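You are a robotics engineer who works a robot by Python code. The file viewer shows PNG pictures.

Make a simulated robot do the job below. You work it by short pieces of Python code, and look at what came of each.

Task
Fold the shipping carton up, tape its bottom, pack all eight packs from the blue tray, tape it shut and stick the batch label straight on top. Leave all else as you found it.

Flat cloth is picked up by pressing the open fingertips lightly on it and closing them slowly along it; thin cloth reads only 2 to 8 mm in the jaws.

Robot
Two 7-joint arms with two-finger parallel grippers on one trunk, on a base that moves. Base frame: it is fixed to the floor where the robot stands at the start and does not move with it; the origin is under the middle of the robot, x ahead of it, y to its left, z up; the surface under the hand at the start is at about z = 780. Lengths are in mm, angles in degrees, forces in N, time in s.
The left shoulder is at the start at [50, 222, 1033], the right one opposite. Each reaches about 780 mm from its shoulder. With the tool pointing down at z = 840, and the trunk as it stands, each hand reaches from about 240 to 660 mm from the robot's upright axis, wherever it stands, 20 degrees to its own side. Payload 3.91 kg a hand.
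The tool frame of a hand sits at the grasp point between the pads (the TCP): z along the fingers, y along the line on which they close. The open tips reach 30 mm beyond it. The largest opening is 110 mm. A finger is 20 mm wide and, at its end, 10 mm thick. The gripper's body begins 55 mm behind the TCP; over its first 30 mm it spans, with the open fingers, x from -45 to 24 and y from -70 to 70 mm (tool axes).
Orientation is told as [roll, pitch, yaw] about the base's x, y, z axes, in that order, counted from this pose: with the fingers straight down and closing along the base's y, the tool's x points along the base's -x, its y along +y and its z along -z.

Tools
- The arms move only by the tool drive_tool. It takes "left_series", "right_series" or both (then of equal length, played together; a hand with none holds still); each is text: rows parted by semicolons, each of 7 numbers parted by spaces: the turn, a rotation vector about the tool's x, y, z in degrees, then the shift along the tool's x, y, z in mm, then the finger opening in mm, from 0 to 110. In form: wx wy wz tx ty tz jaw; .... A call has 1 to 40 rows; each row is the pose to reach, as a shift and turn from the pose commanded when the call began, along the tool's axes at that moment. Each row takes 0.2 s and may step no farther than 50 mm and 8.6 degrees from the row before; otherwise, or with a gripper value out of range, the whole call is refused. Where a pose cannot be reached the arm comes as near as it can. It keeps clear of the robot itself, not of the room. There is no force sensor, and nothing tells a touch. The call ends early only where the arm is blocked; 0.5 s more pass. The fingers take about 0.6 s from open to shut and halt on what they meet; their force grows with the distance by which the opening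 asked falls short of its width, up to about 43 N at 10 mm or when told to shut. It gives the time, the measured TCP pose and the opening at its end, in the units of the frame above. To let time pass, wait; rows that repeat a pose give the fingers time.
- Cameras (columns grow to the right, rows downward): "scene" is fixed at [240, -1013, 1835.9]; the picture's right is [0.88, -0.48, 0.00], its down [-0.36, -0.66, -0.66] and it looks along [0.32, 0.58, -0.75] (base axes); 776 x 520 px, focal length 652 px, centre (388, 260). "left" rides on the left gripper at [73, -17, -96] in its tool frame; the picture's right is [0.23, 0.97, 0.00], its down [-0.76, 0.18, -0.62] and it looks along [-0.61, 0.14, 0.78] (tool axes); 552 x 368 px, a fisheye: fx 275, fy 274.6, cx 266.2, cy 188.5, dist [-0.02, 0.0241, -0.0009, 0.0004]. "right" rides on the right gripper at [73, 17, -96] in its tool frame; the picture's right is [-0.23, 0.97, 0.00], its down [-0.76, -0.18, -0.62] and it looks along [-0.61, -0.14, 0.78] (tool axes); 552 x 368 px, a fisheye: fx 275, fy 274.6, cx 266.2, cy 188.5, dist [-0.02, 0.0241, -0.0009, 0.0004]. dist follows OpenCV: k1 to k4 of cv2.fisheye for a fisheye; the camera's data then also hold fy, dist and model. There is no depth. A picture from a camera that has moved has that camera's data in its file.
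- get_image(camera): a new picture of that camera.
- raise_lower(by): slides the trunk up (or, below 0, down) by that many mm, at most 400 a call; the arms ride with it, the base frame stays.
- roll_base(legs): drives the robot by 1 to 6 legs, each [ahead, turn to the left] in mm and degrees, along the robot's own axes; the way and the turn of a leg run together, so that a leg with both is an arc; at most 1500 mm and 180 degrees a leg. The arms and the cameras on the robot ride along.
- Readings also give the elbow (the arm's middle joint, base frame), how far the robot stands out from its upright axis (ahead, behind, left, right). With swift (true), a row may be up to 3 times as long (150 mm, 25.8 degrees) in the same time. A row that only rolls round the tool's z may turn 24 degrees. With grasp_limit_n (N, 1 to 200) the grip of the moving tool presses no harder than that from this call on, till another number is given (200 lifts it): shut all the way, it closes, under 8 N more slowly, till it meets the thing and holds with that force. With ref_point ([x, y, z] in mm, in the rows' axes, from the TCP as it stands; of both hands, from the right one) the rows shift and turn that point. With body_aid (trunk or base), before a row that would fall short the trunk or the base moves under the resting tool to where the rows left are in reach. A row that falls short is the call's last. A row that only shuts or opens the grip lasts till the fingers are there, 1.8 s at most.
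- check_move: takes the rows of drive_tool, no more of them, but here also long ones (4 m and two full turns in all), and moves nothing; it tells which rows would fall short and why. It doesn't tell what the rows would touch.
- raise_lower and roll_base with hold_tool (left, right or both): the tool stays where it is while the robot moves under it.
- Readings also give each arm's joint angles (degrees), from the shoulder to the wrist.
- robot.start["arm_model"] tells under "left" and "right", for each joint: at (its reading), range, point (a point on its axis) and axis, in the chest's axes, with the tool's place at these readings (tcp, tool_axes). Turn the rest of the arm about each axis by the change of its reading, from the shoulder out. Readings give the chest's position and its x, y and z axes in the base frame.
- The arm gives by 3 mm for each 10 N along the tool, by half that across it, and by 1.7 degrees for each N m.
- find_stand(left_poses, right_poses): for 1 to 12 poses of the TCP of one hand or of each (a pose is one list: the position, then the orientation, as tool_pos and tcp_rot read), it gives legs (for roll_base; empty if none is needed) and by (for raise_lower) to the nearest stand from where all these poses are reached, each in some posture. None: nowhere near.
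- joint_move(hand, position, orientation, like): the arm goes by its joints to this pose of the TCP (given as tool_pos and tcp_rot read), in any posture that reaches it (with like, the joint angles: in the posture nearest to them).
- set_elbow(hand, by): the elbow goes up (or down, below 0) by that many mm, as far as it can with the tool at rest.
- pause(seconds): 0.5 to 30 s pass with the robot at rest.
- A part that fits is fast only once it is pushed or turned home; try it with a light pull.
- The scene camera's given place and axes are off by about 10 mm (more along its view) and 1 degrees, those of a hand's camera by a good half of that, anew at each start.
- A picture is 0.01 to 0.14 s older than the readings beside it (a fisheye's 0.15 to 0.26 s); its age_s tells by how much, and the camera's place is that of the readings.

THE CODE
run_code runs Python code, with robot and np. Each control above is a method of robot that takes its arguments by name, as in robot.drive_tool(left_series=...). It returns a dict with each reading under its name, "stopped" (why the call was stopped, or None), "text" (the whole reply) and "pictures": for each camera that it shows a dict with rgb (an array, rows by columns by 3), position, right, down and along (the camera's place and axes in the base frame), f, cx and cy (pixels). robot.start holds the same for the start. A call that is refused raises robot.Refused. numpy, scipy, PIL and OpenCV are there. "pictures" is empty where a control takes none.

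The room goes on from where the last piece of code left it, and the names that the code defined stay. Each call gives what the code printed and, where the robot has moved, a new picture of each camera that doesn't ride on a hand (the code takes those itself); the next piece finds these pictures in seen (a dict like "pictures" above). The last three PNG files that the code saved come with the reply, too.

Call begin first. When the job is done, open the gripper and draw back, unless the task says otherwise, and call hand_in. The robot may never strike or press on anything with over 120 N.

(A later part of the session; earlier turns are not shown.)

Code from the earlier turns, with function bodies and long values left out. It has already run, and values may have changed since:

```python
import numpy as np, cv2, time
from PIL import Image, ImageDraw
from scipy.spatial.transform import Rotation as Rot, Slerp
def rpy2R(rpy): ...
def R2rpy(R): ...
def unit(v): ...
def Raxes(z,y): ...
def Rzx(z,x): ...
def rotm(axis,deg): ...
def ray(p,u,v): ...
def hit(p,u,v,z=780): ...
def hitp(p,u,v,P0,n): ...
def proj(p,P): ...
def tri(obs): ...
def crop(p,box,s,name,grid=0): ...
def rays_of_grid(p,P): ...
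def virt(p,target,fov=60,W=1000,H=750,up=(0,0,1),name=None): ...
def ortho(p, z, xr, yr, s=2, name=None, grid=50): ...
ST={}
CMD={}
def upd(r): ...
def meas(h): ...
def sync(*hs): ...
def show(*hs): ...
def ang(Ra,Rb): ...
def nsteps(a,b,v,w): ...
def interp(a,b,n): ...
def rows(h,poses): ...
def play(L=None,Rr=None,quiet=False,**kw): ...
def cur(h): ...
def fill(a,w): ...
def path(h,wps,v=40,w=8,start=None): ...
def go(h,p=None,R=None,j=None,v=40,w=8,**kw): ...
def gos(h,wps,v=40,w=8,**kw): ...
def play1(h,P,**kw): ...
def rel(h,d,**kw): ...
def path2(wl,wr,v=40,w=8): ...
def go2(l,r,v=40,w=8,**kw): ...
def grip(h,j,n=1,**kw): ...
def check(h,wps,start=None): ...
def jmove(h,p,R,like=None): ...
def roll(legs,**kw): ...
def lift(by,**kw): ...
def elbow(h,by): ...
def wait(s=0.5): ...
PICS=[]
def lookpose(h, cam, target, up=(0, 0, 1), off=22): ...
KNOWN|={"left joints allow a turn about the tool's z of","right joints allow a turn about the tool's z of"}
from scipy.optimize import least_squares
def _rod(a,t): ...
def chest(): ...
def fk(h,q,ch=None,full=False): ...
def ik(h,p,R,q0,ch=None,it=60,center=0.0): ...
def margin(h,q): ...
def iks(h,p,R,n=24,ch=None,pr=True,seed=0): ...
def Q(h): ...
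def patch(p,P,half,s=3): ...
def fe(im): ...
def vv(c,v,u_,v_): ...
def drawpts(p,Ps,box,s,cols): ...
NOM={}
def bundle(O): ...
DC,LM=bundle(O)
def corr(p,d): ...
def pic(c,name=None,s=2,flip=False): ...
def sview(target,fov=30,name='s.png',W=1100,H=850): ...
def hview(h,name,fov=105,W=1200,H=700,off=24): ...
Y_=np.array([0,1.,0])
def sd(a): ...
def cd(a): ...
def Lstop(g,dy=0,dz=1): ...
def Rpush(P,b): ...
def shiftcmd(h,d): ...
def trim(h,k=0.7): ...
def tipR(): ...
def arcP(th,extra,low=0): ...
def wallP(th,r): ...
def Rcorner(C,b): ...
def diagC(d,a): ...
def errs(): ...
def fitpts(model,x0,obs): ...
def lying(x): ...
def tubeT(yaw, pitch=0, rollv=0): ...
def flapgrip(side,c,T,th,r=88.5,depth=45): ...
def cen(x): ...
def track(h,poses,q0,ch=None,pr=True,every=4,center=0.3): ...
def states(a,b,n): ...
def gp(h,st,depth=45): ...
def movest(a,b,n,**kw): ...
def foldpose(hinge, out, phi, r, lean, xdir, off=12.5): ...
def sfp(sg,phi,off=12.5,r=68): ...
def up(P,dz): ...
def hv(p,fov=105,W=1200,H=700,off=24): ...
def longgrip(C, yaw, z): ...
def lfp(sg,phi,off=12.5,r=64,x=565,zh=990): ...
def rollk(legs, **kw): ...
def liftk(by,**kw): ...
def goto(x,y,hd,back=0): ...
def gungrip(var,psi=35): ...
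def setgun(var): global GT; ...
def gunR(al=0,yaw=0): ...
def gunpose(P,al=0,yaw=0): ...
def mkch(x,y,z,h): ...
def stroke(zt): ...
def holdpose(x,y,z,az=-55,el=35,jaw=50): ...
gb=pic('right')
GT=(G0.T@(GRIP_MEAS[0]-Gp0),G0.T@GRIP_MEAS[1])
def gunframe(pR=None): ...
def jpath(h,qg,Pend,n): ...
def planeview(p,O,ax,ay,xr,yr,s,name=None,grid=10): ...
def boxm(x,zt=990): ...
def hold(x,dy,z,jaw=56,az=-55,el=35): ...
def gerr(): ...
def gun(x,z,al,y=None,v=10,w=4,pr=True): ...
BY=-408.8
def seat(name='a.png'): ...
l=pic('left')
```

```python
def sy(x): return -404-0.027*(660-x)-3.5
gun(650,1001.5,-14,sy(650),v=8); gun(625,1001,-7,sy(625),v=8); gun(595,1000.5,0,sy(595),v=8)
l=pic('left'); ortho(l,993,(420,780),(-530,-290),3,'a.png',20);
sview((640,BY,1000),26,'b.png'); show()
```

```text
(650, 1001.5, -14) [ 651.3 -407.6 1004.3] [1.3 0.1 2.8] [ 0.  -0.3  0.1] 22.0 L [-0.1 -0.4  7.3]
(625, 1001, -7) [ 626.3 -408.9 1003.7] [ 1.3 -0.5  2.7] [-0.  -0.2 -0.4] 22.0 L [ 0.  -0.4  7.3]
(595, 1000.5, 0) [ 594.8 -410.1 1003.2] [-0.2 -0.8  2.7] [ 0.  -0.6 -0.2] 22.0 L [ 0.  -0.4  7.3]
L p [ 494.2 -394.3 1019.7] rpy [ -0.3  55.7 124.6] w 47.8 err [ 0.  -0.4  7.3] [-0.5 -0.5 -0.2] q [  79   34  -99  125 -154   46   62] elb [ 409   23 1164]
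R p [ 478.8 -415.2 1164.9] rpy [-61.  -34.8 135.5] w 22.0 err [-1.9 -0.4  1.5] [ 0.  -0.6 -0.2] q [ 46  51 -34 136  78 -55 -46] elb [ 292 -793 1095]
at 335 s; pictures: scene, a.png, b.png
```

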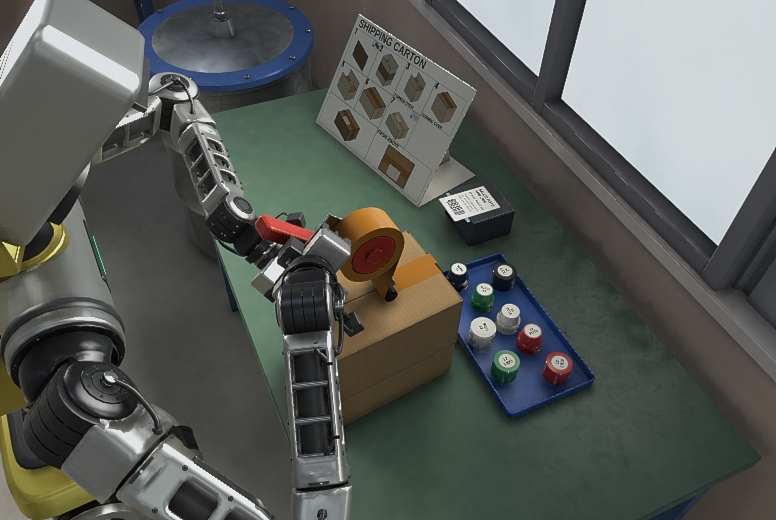

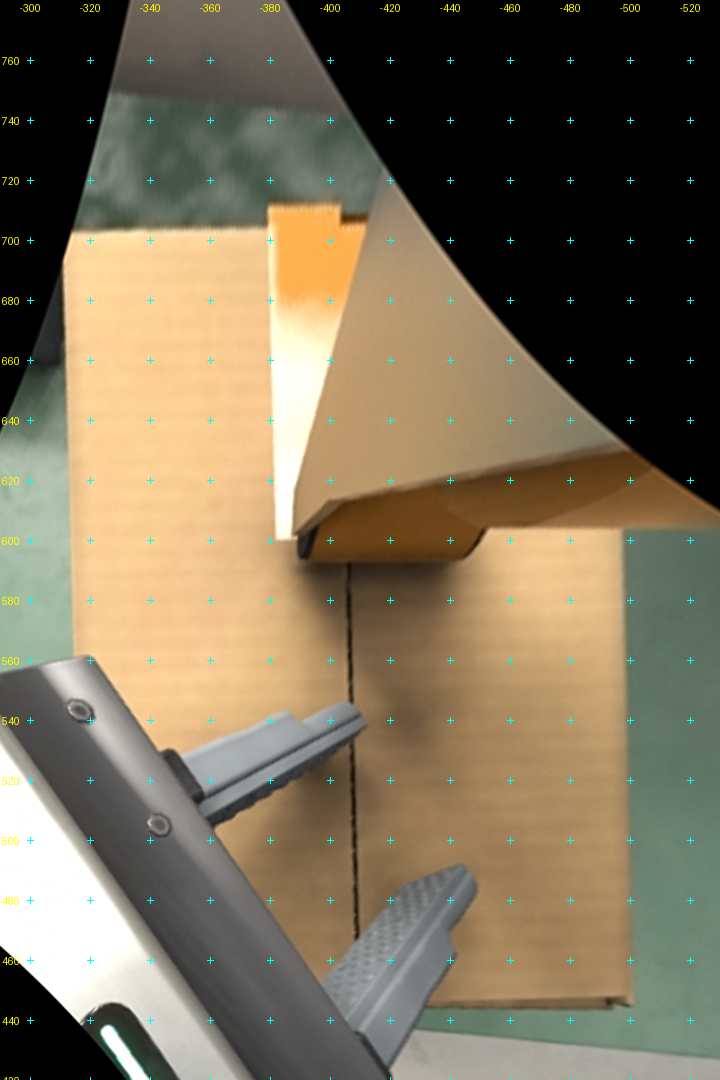

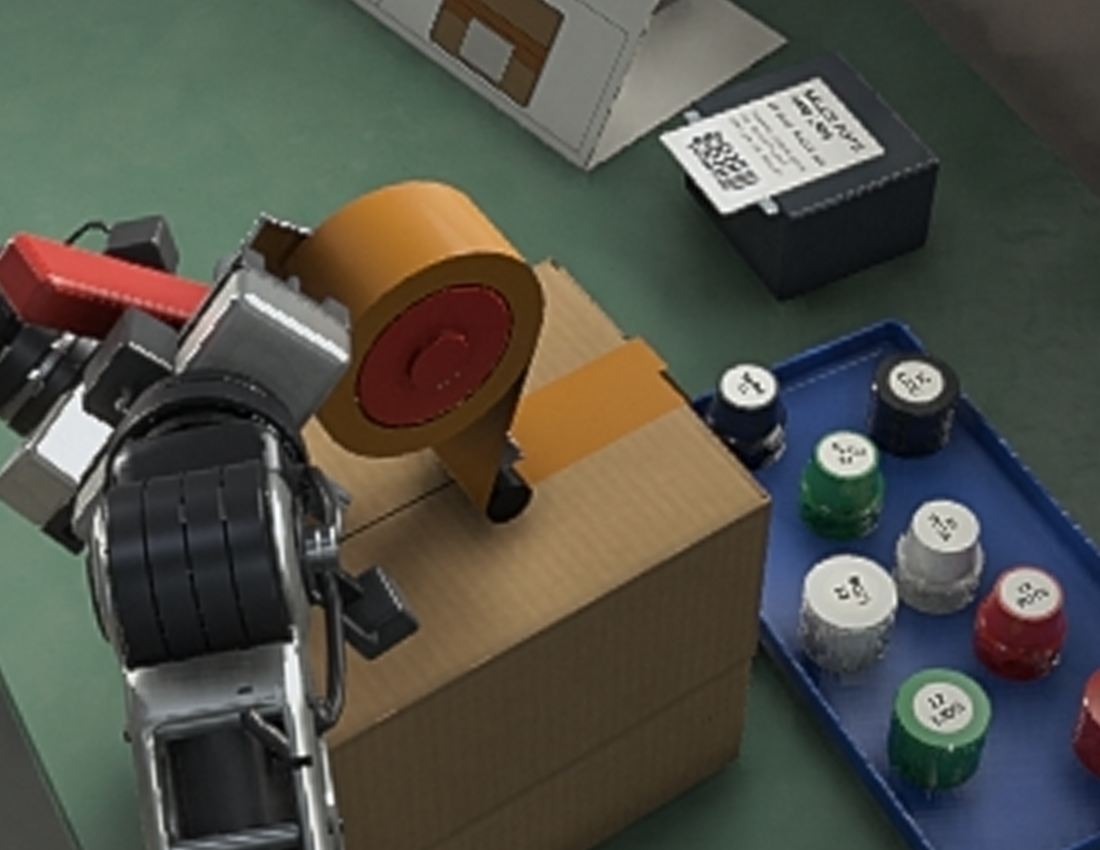

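```python
gun(578,1000.5,-3,sy(578),v=8)
go('left',*hold(505,0,1000,48),v=5,quiet=True); go('left',*hold(500,20,1030,48),v=12,quiet=True)
go('left',*hold(520,70,1030,48),v=20)
print(*gerr())
l=pic('left'); ortho(l,993,(420,780),(-530,-290),3,'a.png',20);
```

```text
(578, 1000.5, -3) [ 578.1 -410.8 1004.9] [ 0.1 -1.1  4.4] [-0.3 -0.5 -0.2] 22.0 L [ 0.  -0.4  7.3]
L p [ 510.5 -322.3 1055.5] rpy [ -0.4  55.  124.8] w 47.9 err [1.3 1.1 0.1] [ 0.1 -0.2  0.1] q [  89   49 -101  130 -138   37   51] elb [ 366   82 1209]
[ 577.4 -409.8 1004.1] [-0.6 -0.1  3.6] [-0.2 -0.3  0. ]
at 340 s; pictures: scene, a.png
```

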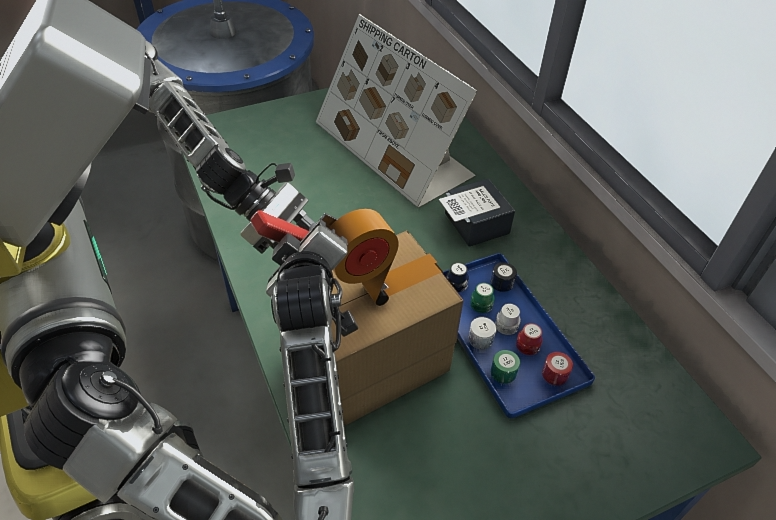

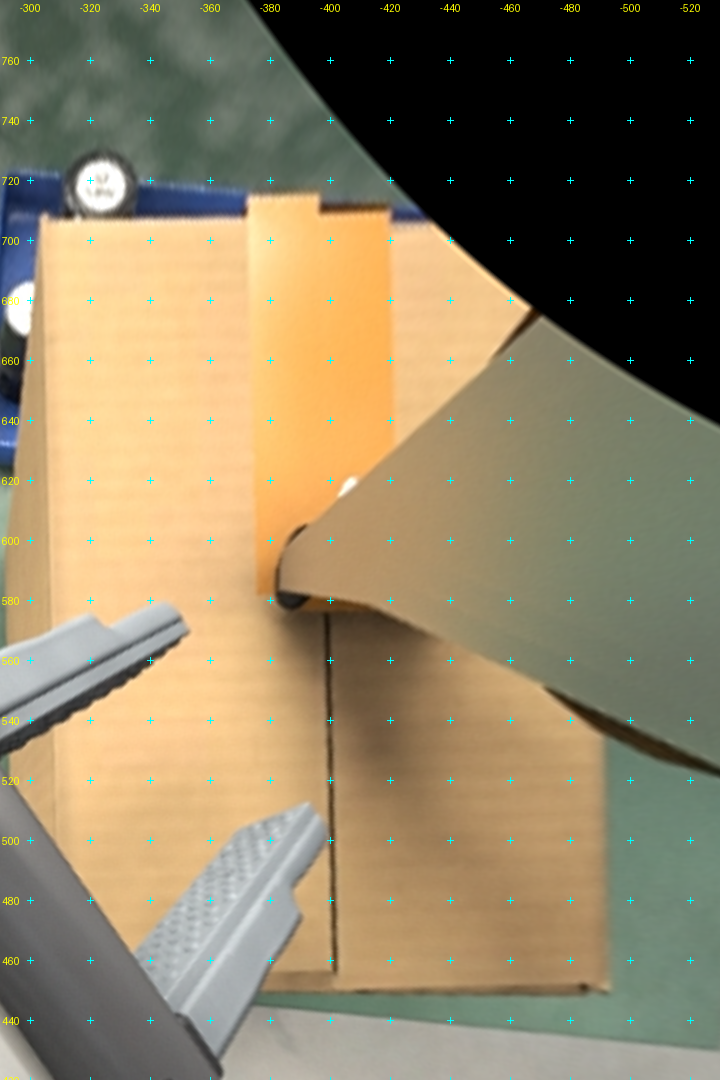

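```python
wait(.5); l=pic('left'); A=ortho(l,993,(420,780),(-530,-290),2.8,None,20); show('left')
cm={h:CMD[h] for h in CMD}
r=robot.roll_base(legs=[[-200,0]],hold_tool='both'); upd(r); print(r['stopped'],ST['robot x, y, heading'],[l for l in r['text'].split('\n') if l.split(':')[0] not in KNOWN])
show(); print(*gerr())
wait(.5); l=pic('left'); B=ortho(l,993,(420,780),(-530,-290),2.8,None,20)
Image.fromarray(np.hstack([A,B])).save('a.png')
```

```text
L p [ 510.1 -322.4 1055.2] rpy [ -0.4  54.9 124.6] w 47.9 err [ 0.9  1.  -0.2] [ 0.2 -0.1 -0.1] q [  89   49 -101  130 -138   37   51] elb [ 366   82 1209]
None [-106.6, -340.0, -1.2] []
L p [ 505.8 -324.7 1056.3] rpy [ -0.4  54.9 124.6] w 47.9 err [-3.4 -1.3  0.9] [ 0.2 -0.1 -0.1] q [  92   30 -104   79  -75   23  -13] elb [ 222    8 1224]
R p [ 467.4 -414.7 1171.6] rpy [-57.8 -37.  133.5] w 22.0 err [-5.   0.5  2.4] [-0.3 -0.2 -0.3] q [ 63  30 -39  86  89 -62 -75] elb [ 179 -705 1113]
[ 573.7 -410.5 1003.3] [-4.3 -0.8  2.8] [-0.3 -0.2 -0.3]
at 346 s; pictures: scene, a.png
```

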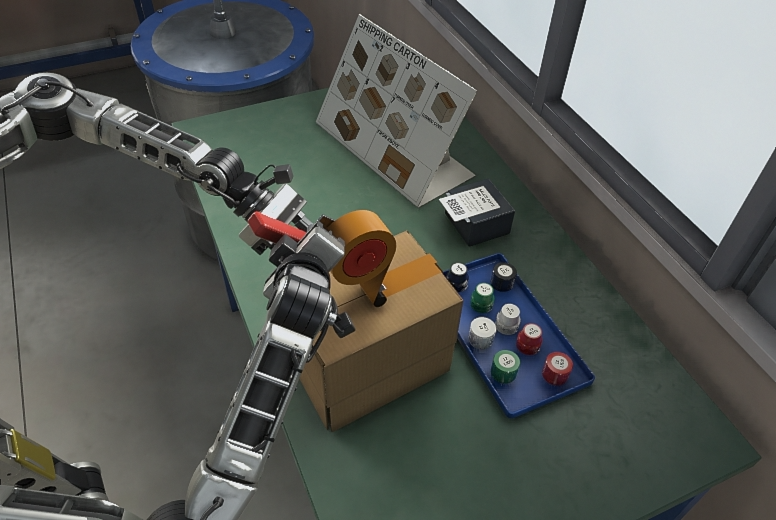

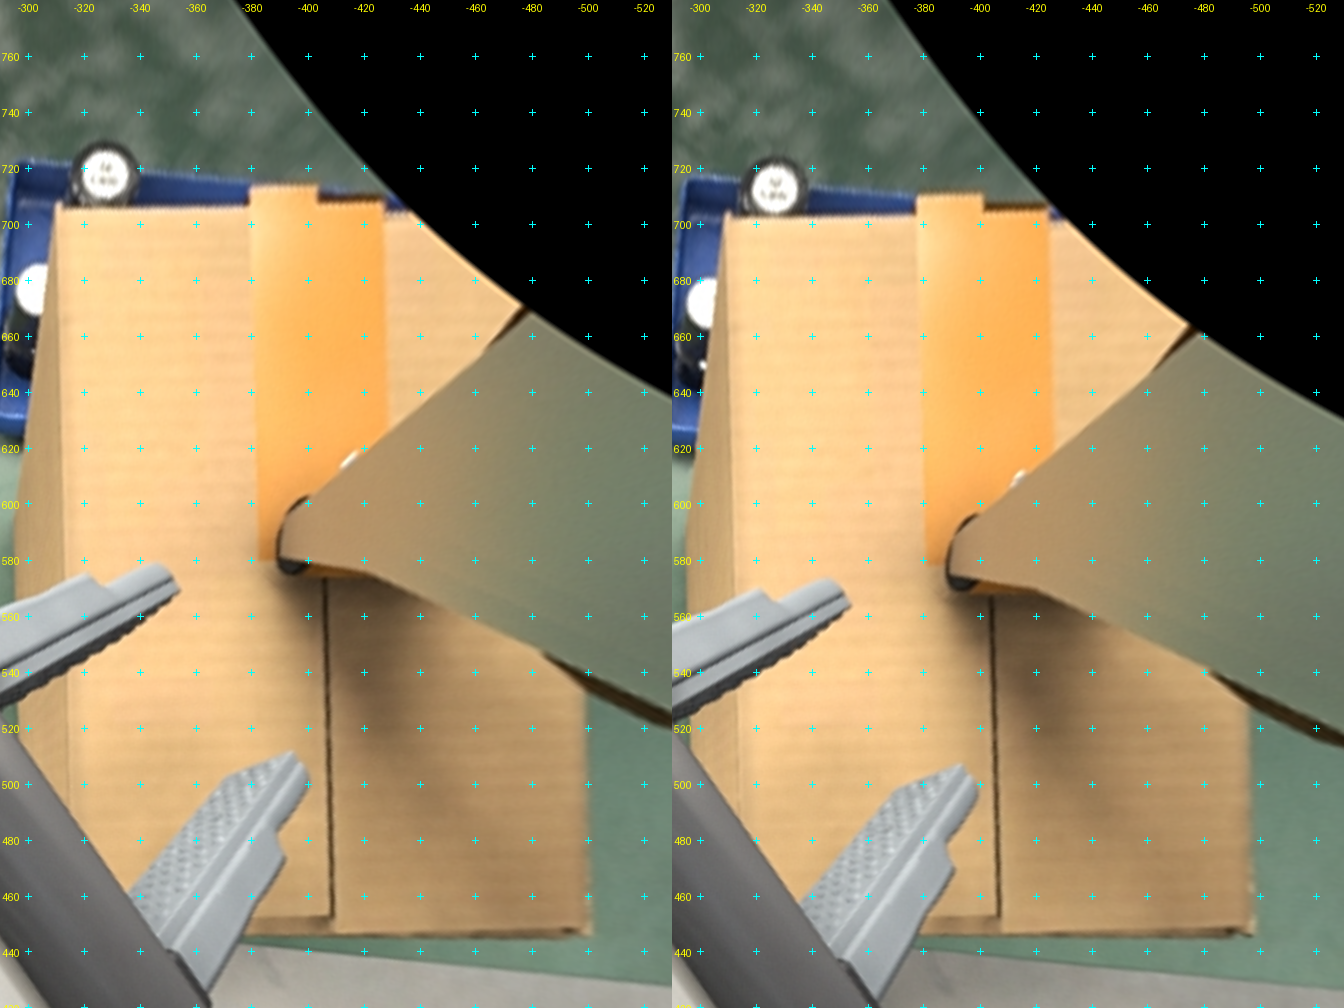

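```python
shiftcmd('right',(-4.3,0,0)); trim('left',0.9)
def hold2(z): return holdpose(535,-407+66,z,-72,35,84)
go('left',*hold2(1010),v=20,quiet=True); go('left',*hold2(996),v=6,quiet=True); go('left',*hold2(988),v=3)
def sy(x): return -403.5-0.022*(660-x)-4
gun(550,1000.5,-3,sy(550),v=8); gun(500,1000.5,0,sy(500),v=8); gun(460,1000.5,5,sy(460),v=8)
wait(.5); l=pic('left'); ortho(l,993,(400,740),(-530,-290),3,'a.png',20); show()
```

```text
L p [ 528.3 -324.  1020. ] rpy [ -0.1  55.5 107.8] w 84.1 err [-0.9 -0.9  6.6] [-0.5 -0.2 -0.1] q [ 77  21 -83  52 -55  47 -61] elb [ 228  -37 1158]
(550, 1000.5, -3) [ 550.6 -410.8 1003.9] [ 0.6 -0.9  3.4] [-0.2 -0.3 -0.3] 22.0 L [-1.1 -1.2  6.4]
(500, 1000.5, 0) [ 500.1 -410.9 1004.5] [0.1 0.1 4. ] [-0.2 -0.3 -0.3] 22.0 L [-1.2 -1.1  6.5]
(460, 1000.5, 5) [ 458.7 -413.3 1003.6] [-1.3 -1.4  3.1] [-0.3 -0.3 -0.3] 22.0 L [-1.3 -1.1  6.4]
L p [ 527.9 -324.2 1019.9] rpy [ -0.2  55.6 107.7] w 84.1 err [-1.3 -1.1  6.5] [-0.5 -0.3 -0.1] q [ 77  21 -83  52 -55  46 -61] elb [ 228  -37 1158]
R p [ 330.5 -417.7 1154.5] rpy [-64.6 -31.3 137.3] w 22.0 err [-1.5 -0.3  1.7] [-0.2 -0.2 -0.4] q [ 46  46 -35 125  78 -53 -59] elb [ 100 -777 1078]
at 354 s; pictures: scene, a.png
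```

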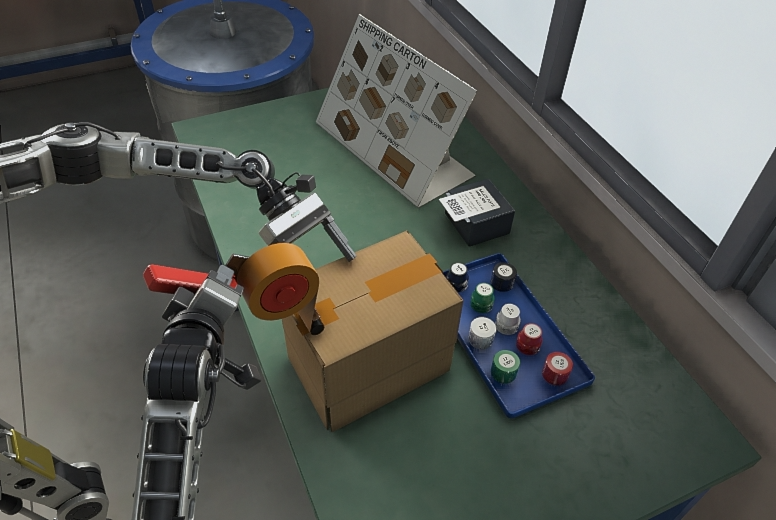

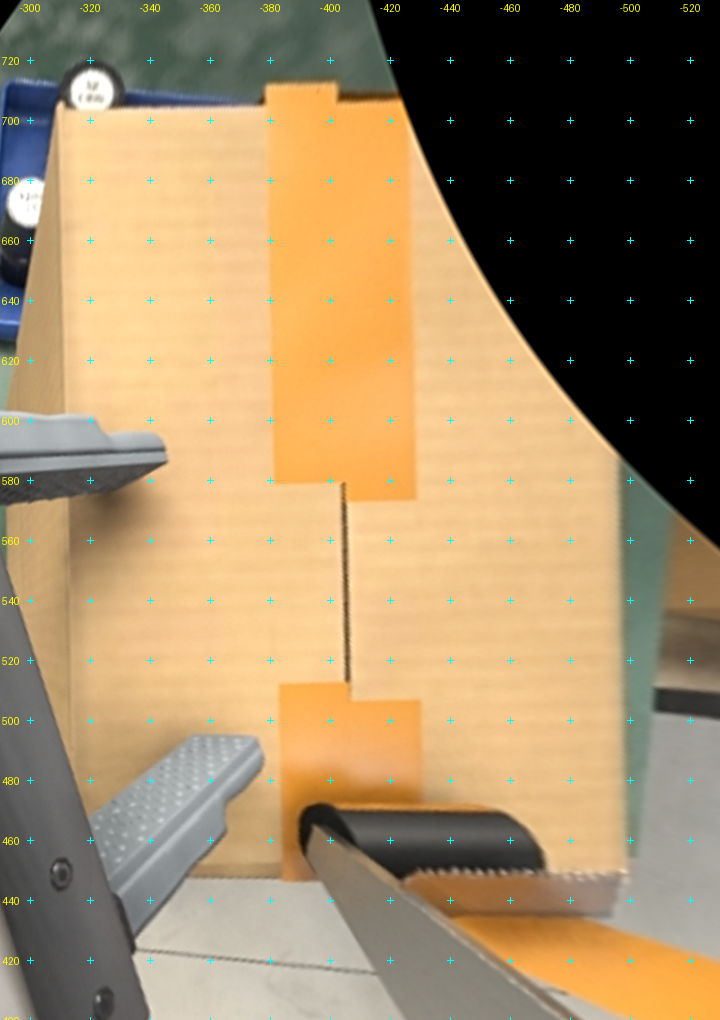

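```python
yn=sy(445)
gun(455,997.5,8,yn,v=4); gun(446,997.5,10,yn,v=4)
for ph in(30,60,90): gun(445-(11.7-7)*sd(ph),993+(11.7-7)*cd(ph)-2*sd(ph),10,yn,v=3)
gun(440,975,10,yn,v=5); gun(440,955,10,yn,v=5); gun(440,935,10,yn,v=5); show('right')
sview((450,BY,960),26,'b.png'); hview('left','a.png');
```

```text
(455, 997.5, 8) [ 457.7 -411.6 1003.9] [2.7 0.6 6.4] [-0.  -1.1 -0.3] 22.0 L [-1.4 -1.   6.5]
(446, 997.5, 10) [ 447.3 -413.2 1003.7] [ 1.3 -0.9  6.2] [-0.4 -0.8 -0.4] 22.0 L [-1.4 -1.1  6.5]
(np.float64(442.65), np.float64(996.0703193977869), 10) [ 445.3 -414.1 1003.3] [ 2.6 -1.8  7.2] [-0.5 -1.4 -0.5] 22.0 L [-1.4 -1.1  6.5]
(np.float64(440.9296806022131), np.float64(993.6179491924312), 10) [ 444.5 -413.1 1002.8] [ 3.6 -0.9  9.2] [-0.3 -1.7 -0.3] 22.0 L [-1.4 -1.   6.5]
(np.float64(440.3), np.float64(991.0), 10) [ 444.3 -413.7 1003. ] [ 4.  -1.4 12. ] [-0.4 -2.1 -0.5] 22.0 L [-1.5 -0.7  5. ]
(440, 975, 10) [ 448.1 -411.5  993.3] [ 8.1  0.7 18.3] [ 0.5 -3.9 -0.3] 23.3 L [-1.6 -0.6  5. ]
(440, 955, 10) [ 449.  -409.8  977. ] [ 9.   2.5 22. ] [ 0.2 -4.4 -0. ] 26.1 L [-1.6 -0.6  5. ]
(440, 935, 10) [ 450.2 -410.2  959. ] [10.2  2.  24. ] [ 0.2 -4.9  0.1] 29.5 L [-1.6 -0.6  5. ]
R p [ 297.9 -416.3 1087.1] rpy [-72.  -24.2 141.2] w 29.5 err [-1.3  1.4 11.5] [ 0.2 -4.9  0.1] q [ 28  52 -37 132  66 -35 -68] elb [  37 -792 1058]
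at 362 s; pictures: scene, b.png, a.png
```

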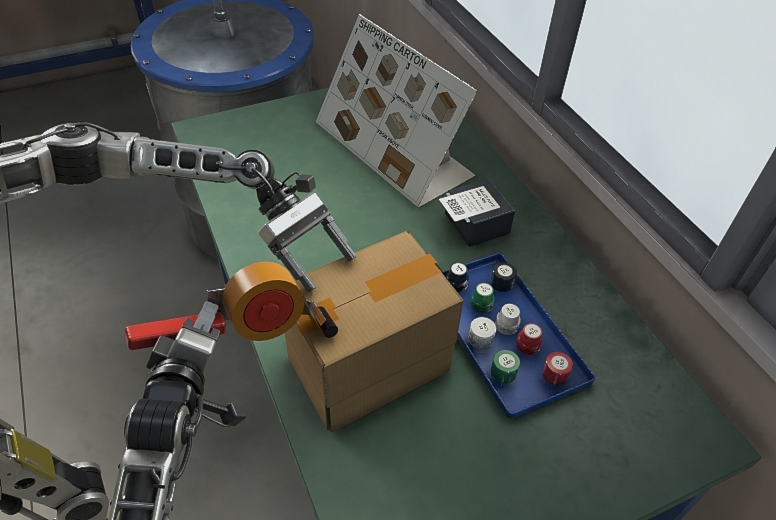

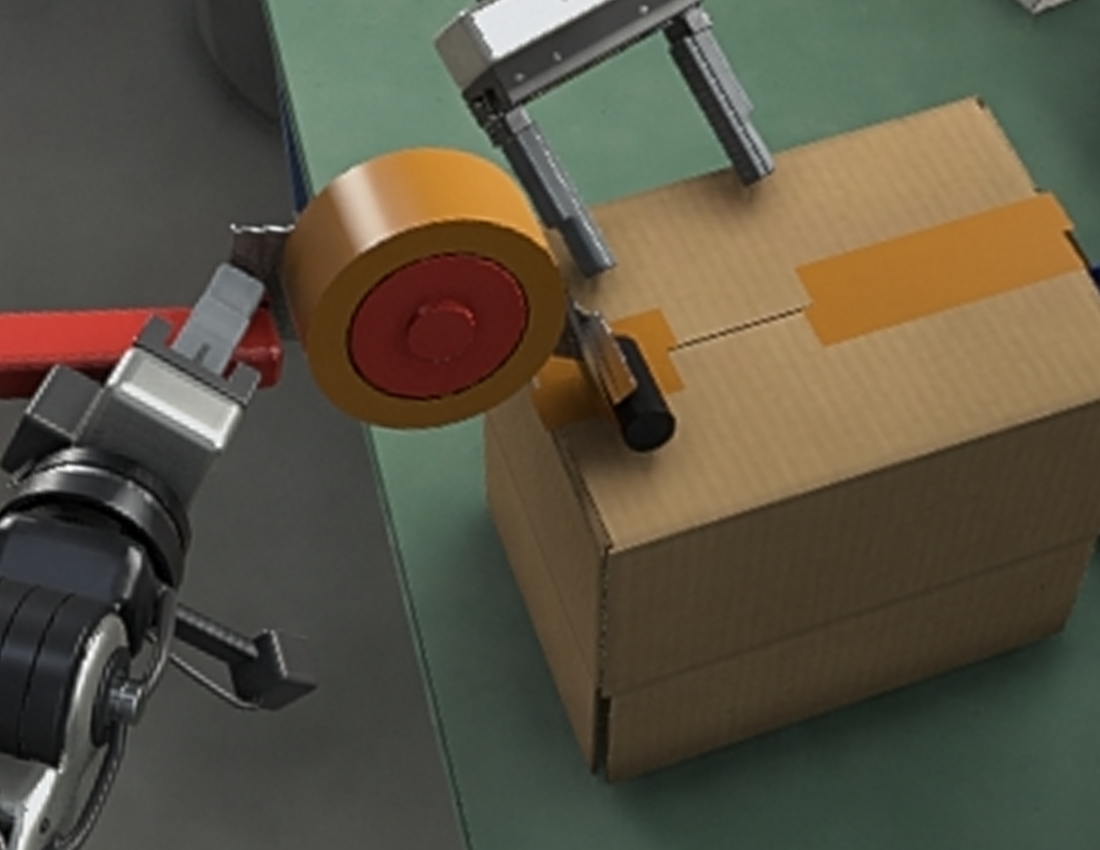

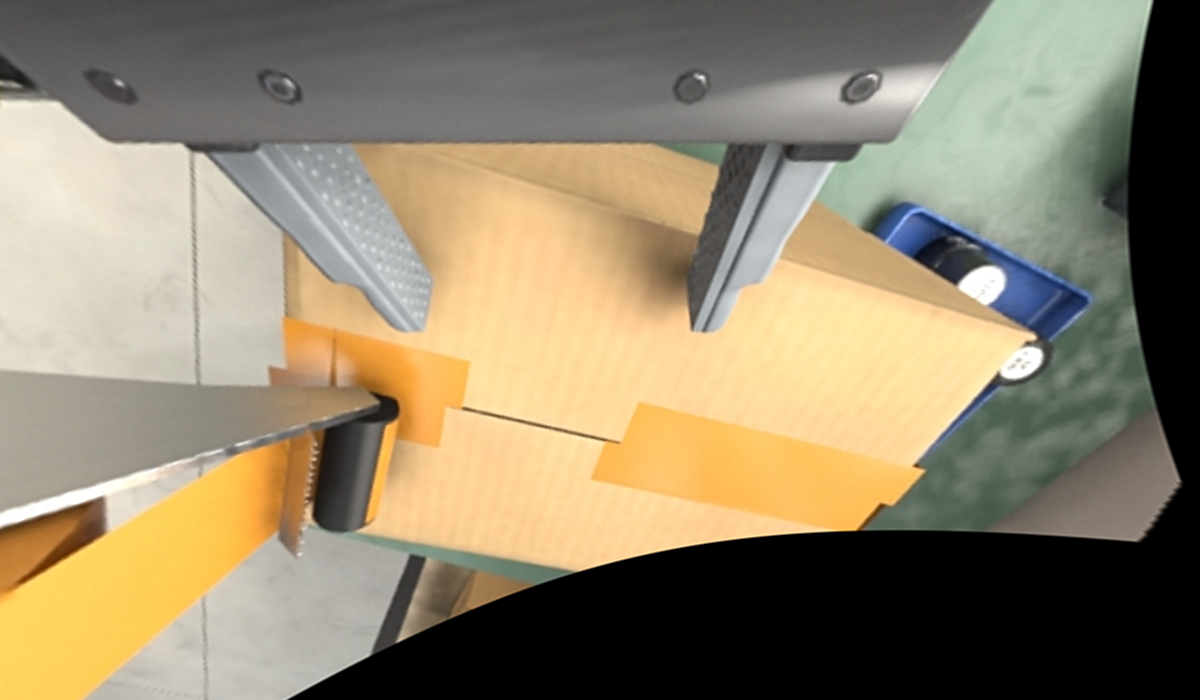

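```python
for z in(950,965,980,992): gun(440,z,10,yn,v=4)
gun(446,1000,10,yn,v=4); gun(450,1002,10,yn,v=4)
wait(.5); seat('a.png'); hview('left','b.png');
```

```text
(440, 950, 10) [ 443.6 -412.   959.7] [3.6 0.2 9.7] [-0.3 -1.9 -0.5] 29.3 L [-1.  -0.8  5. ]
(440, 965, 10) [ 442.7 -415.8  969.2] [ 2.7 -3.6  4.2] [-0.4 -0.9 -0.5] 27.6 L [-1.9 -0.3  4.4]
(440, 980, 10) [ 442.8 -414.5  984.1] [ 2.8 -2.2  4.1] [-0.5 -0.8 -0.5] 24.9 L [-1.8 -0.2  4.4]
(440, 992, 10) [ 440.7 -415.2  995.1] [ 0.7 -3.   3.1] [-0.3 -0.6 -0.5] 22.7 L [-1.8 -0.2  4.3]
(446, 1000, 10) [ 444.1 -414.  1001.3] [-1.9 -1.8  1.3] [-0.4  0.2 -0.4] 22.1 L [-1.7 -0.3  4.3]
(450, 1002, 10) [ 449.1 -414.1 1003.3] [-0.9 -1.8  1.3] [-0.1  0.3 -0.4] 22.0 L [-1.6 -0.4  4.3]
at 369 s; pictures: scene, a.png, b.png
```

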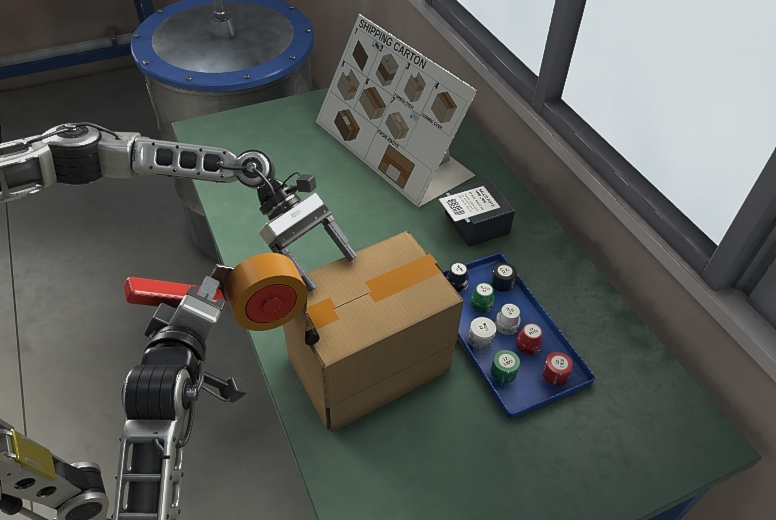

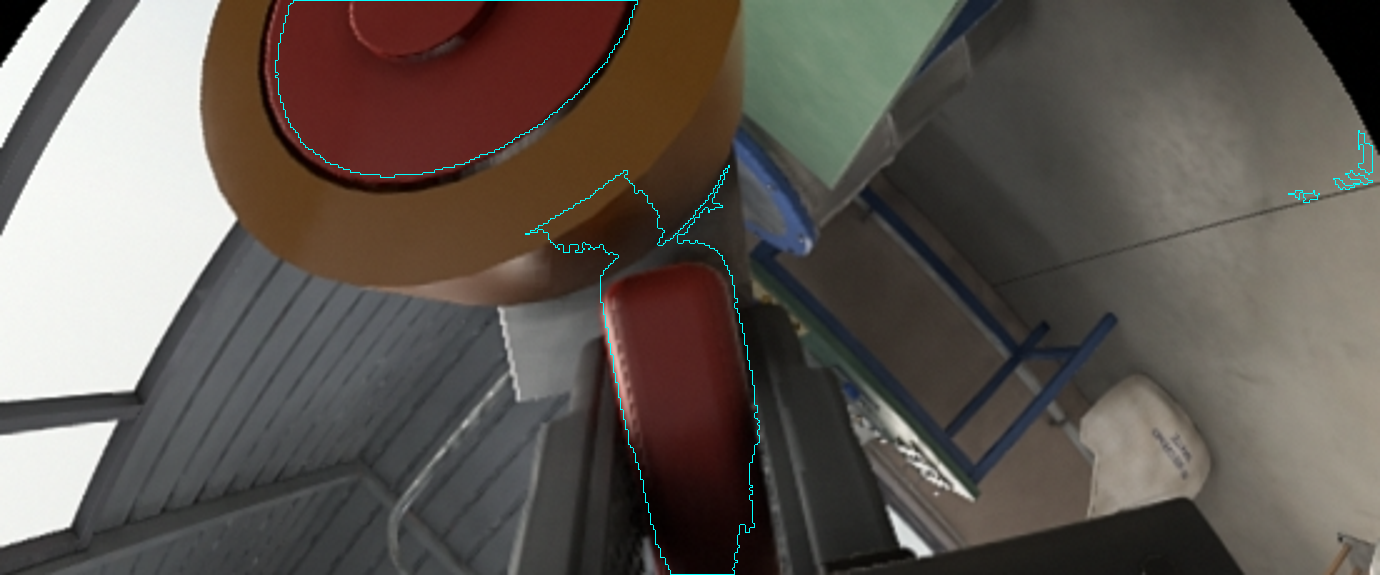

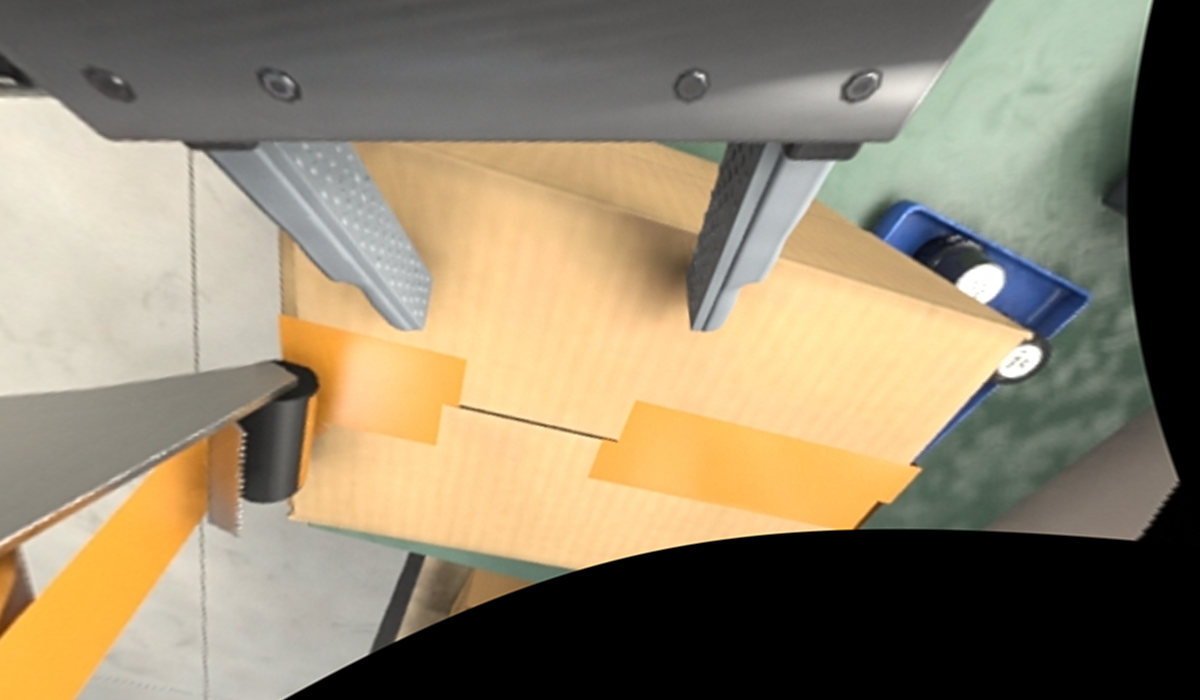

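```python
GT0=(GT[0].copy(),GT[1].copy())
camR=corr(NOM['right'],DC['right'])   # right camera in the tool frame
def hubpts(rgb):
    I=rgb[:110].astype(float); m=((I[...,0]>2.3*I[...,1])&(I[...,0]>2.0*I[...,2])&(I[...,2]>0.55*I[...,1])).astype(np.uint8); m[:,:90]=0; m[:,275:]=0; m[88:]=0
    n,lab,stt,_=cv2.connectedComponentsWithStats(m); k=1+np.argmax(stt[1:,4]); pts=np.argwhere(lab==k)[:,::-1]
    hull=cv2.convexHull(pts.astype(np.int32)).reshape(-1,2).astype(float); return hull[hull[:,1]>2]
def toG(GTx,uv,gy):
    # pixel -> point on the plane y=gy of the gun frame
    o=GTx[0]+GTx[1]@camR['position']; d=GTx[1]@ray(camR,*uv); return o+d*(gy-o[1])/d[1]
hp=hubpts(gb['rgb']); Pref=np.array([toG(GT0,uv,24) for uv in hp])
s_=least_squares(lambda x:np.hypot(Pref[:,0]-x[0],Pref[:,2]-x[1])-x[2],[31,116,37]); HUB=s_.x; print('ref hub',HUB,np.abs(s_.fun).max())
cornerG=toG(GT0,(520/2.5-.5,401/2.5-.5),-24); print(cornerG)
def movedGT(x): return (GT0[0]+GT0[1]@[x[0],0,x[1]],GT0[1]@rotm(Y_,x[2]))
def fitseat(rgb,corner):
    hp=hubpts(rgb)
    def f(x):
        g=movedGT(x); P=np.array([toG(g,uv,24) for uv in hp]); c=toG(g,corner,-24)-cornerG
        return np.r_[np.hypot(P[:,0]-HUB[0],P[:,2]-HUB[1])-HUB[2],3*c[[0,2]]]
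    s_=least_squares(f,[0,0,0]); print('seat',s_.x,'res',np.abs(s_.fun).max()); return movedGT(s_.x)
g=[p for p in PICS if p['cam']=='right'][-1]
GTn=fitseat(g['rgb'],(518/2.5-.5,400/2.5-.5))
p,R=meas('right'); G=R@GTn[1].T; print(p-G@GTn[0],G[:,1])
vl=hv(PICS[-1]); print('roller ends',hit(vl,292,378,1004),hit(vl,268,486,1004))
```

```text
ref hub [ 30.2 116.8  36.7] 0.2499919208068917
[ 74.1 -24.  179.5]
seat [ 3.1  0.2 -5.1] res 1.6666051623998186
[ 446.7 -429.6 1005.2] [-0.1 -1.   0.1]
roller ends [ 455.7 -403.2 1004. ] [ 444.7 -464.8 1004. ]
at 369 s; pictures: none, as the robot has not moved
```

```python
GT=GTn
def comp(al,F):
    l=-(gunR(al)@GT[0]); l=np.array([l[0],l[2]]); t=np.array([-l[1],l[0]])
    return 0.0297e-3*np.outer(t,t)@np.array(F,float)+0.2*np.array(F,float)
def gunF(x,z,al,F,y=None,**kw):
    d=comp(al,F); return gun(round(float(x-d[0]),1),round(float(z-d[1]),1),al,y,**kw)
print(comp(10,(0,7)),comp(10,(-7,0)),comp(-35,(7,0)),comp(-35,(0,7)))
yn=-410.5
rel('right',(0,0,3),quiet=True)
gun(448,1006,10,yn,v=5)
wait(.5); vl=hview('left','b.png'); ortho(PICS[-1],1005,(400,560),(-500,-340),5,'a.png',10);
```

```text
[4.  5.4] [-5.4 -4. ] [ 9.4 -0. ] [-0.   1.4]
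(448, 1006, 10) [ 447.1 -412.9 1007.3] [-0.9 -2.4  1.3] [-0.4  0.3 -0.3] 22.0 L [-1.5 -0.3  4.3]
at 371 s; pictures: scene, b.png, a.png
```

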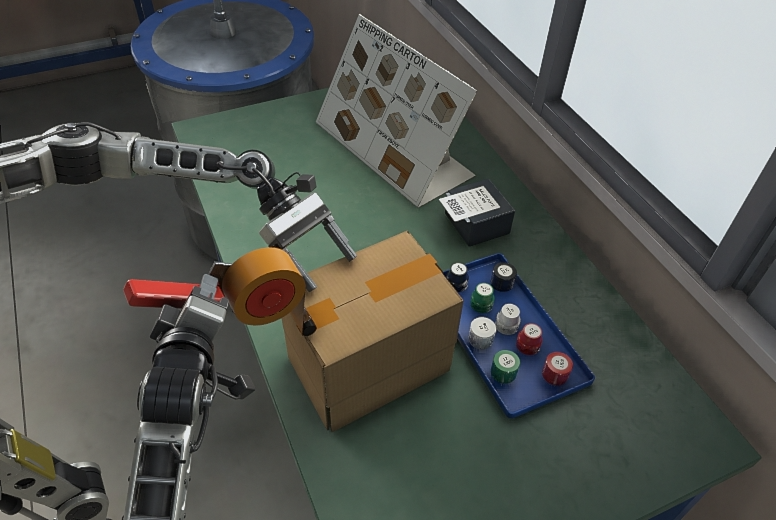

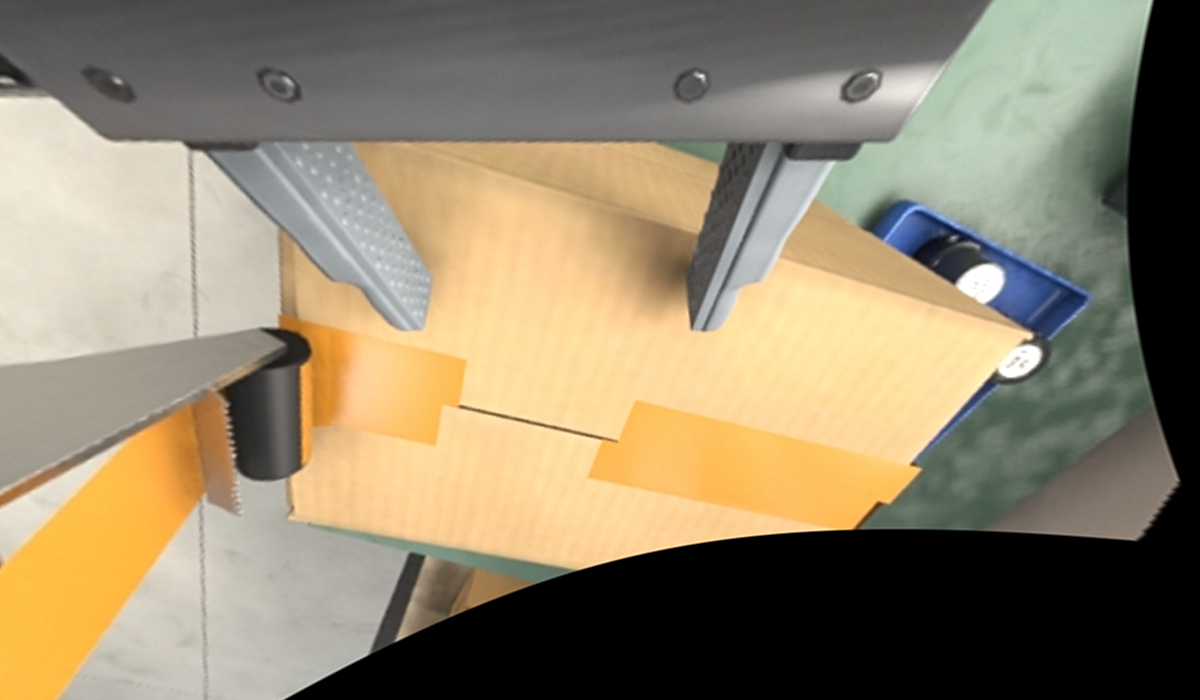

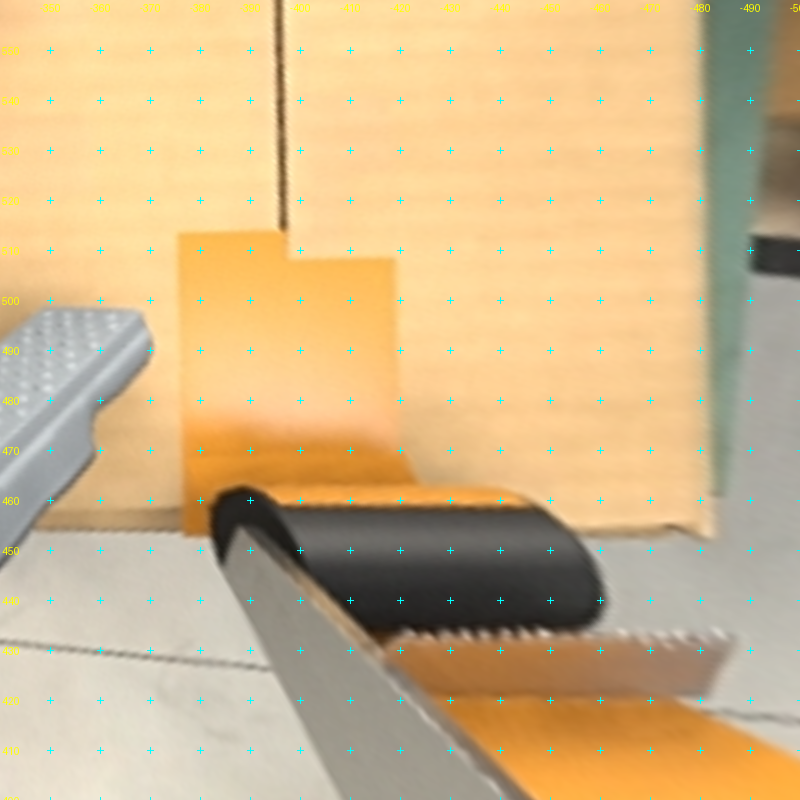

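```python
yn=-405
gun(449,1004,10,yn,v=4); gunF(451,1003.7,10,(0,6),yn,v=3)
gun(438,1001,10,yn,v=3); gun(432,996,10,yn,v=3); gun(430,988,10,yn,v=3)
gunF(433,982,10,(-7,0),yn,v=3)
g,e,rv=gerr()
if g[0]<437:
    for z in(968,952,935): gunF(433,z,10,(-7,0),yn,v=4)
wait(.5); sview((450,BY,960),26,'b.png'); hview('left','a.png');
```

```text
(449, 1004, 10) [ 447.9 -405.9 1006. ] [-1.1 -0.9  2. ] [-0.4  0.2 -0.1] 22.0 L [-1.5 -0.3  4.3]
(447.6, 999.1, 10) [ 447.1 -404.6 1003.5] [-0.5  0.4  4.4] [-0.3 -0.4 -0.4] 22.0 L [-1.6 -0.2  4.4]
(438, 1001, 10) [ 435.1 -406.9 1000.8] [-2.9 -1.9 -0.2] [-0.4  0.3 -0.3] 22.0 L [-1.6 -0.2  4.3]
(432, 996, 10) [ 429.6 -405.8  996.7] [-2.4 -0.8  0.7] [-0.3  0.5 -0.3] 22.0 L [-1.5 -0.3  4.3]
(430, 988, 10) [ 428.3 -407.2  988.8] [-1.7 -2.2  0.8] [-0.2  0.5 -0.2] 22.0 L [-1.7 -0.2  4.4]
(438.4, 986.0, 10) [ 435.2 -407.2  984.6] [-3.2 -2.2 -1.4] [-0.3  0.9 -0.3] 22.0 L [-1.6 -0.2  4.4]
(438.4, 972.0, 10) [ 434.5 -404.8  970.9] [-3.9  0.2 -1.1] [-0.2  1.  -0.1] 22.0 L [-1.8 -0.2  4.4]
(438.4, 956.0, 10) [ 434.1 -405.6  956.2] [-4.3 -0.6  0.2] [-0.2  0.8 -0.1] 22.0 L [-1.8 -0.2  4.4]
(438.4, 939.0, 10) [ 435.2 -407.3  938.6] [-3.2 -2.3 -0.4] [-0.2  0.8 -0.2] 22.0 L [-1.8 -0.3  4.4]
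at 380 s; pictures: scene, b.png, a.png
```

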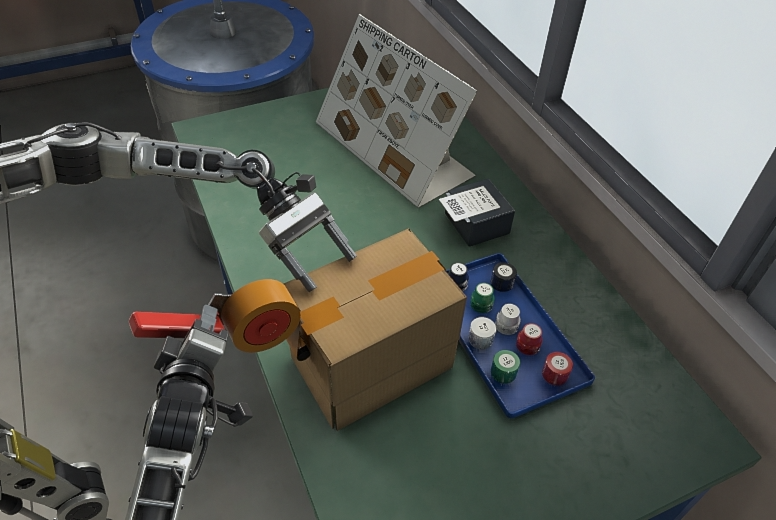

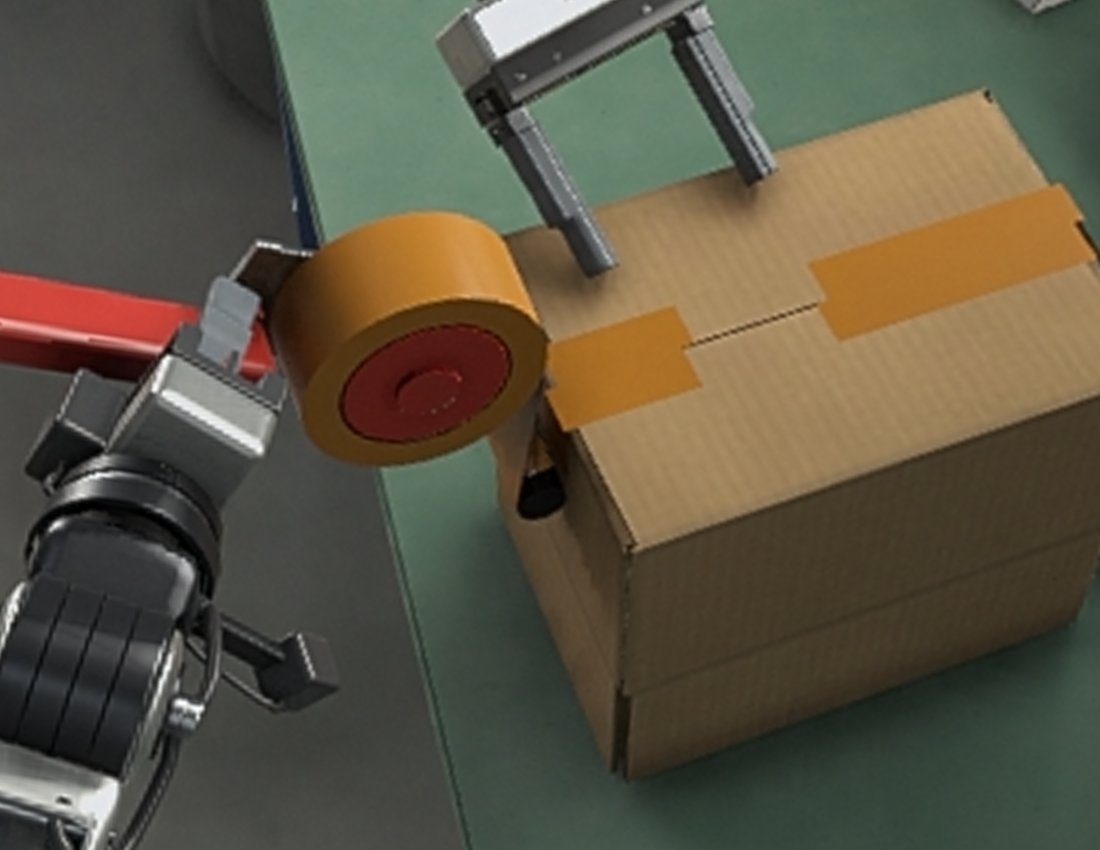

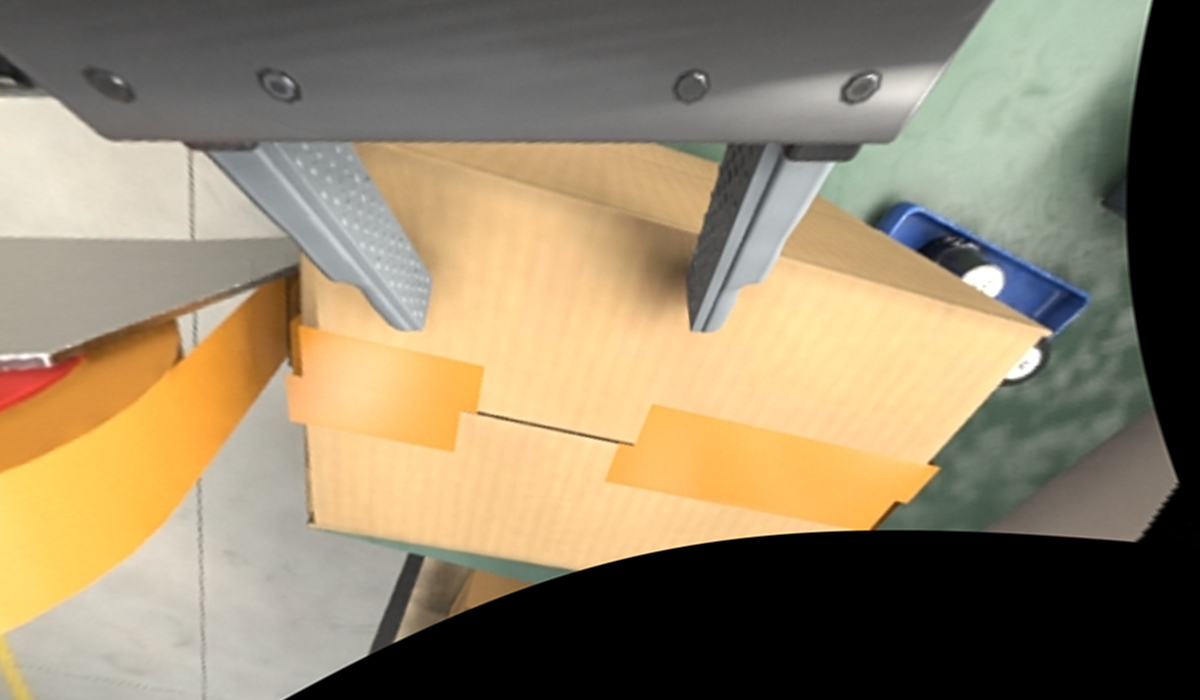

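```python
go('left',*hold2(983),v=2)
s=pic('scene'); crop(s,(280,295,350,395),11,'a.png',10)
l=pic('left'); ortho(l,992,(420,740),(-530,-290),3,'b.png',20);
```

```text
L p [ 527.4 -323.2 1017.5] rpy [ -0.3  56.  107.9] w 84.1 err [-1.8 -0.1  9.1] [-0.9 -0.5  0.1] q [ 76  21 -82  52 -55  46 -62] elb [ 225  -37 1153]
at 381 s; pictures: scene, a.png, b.png
```

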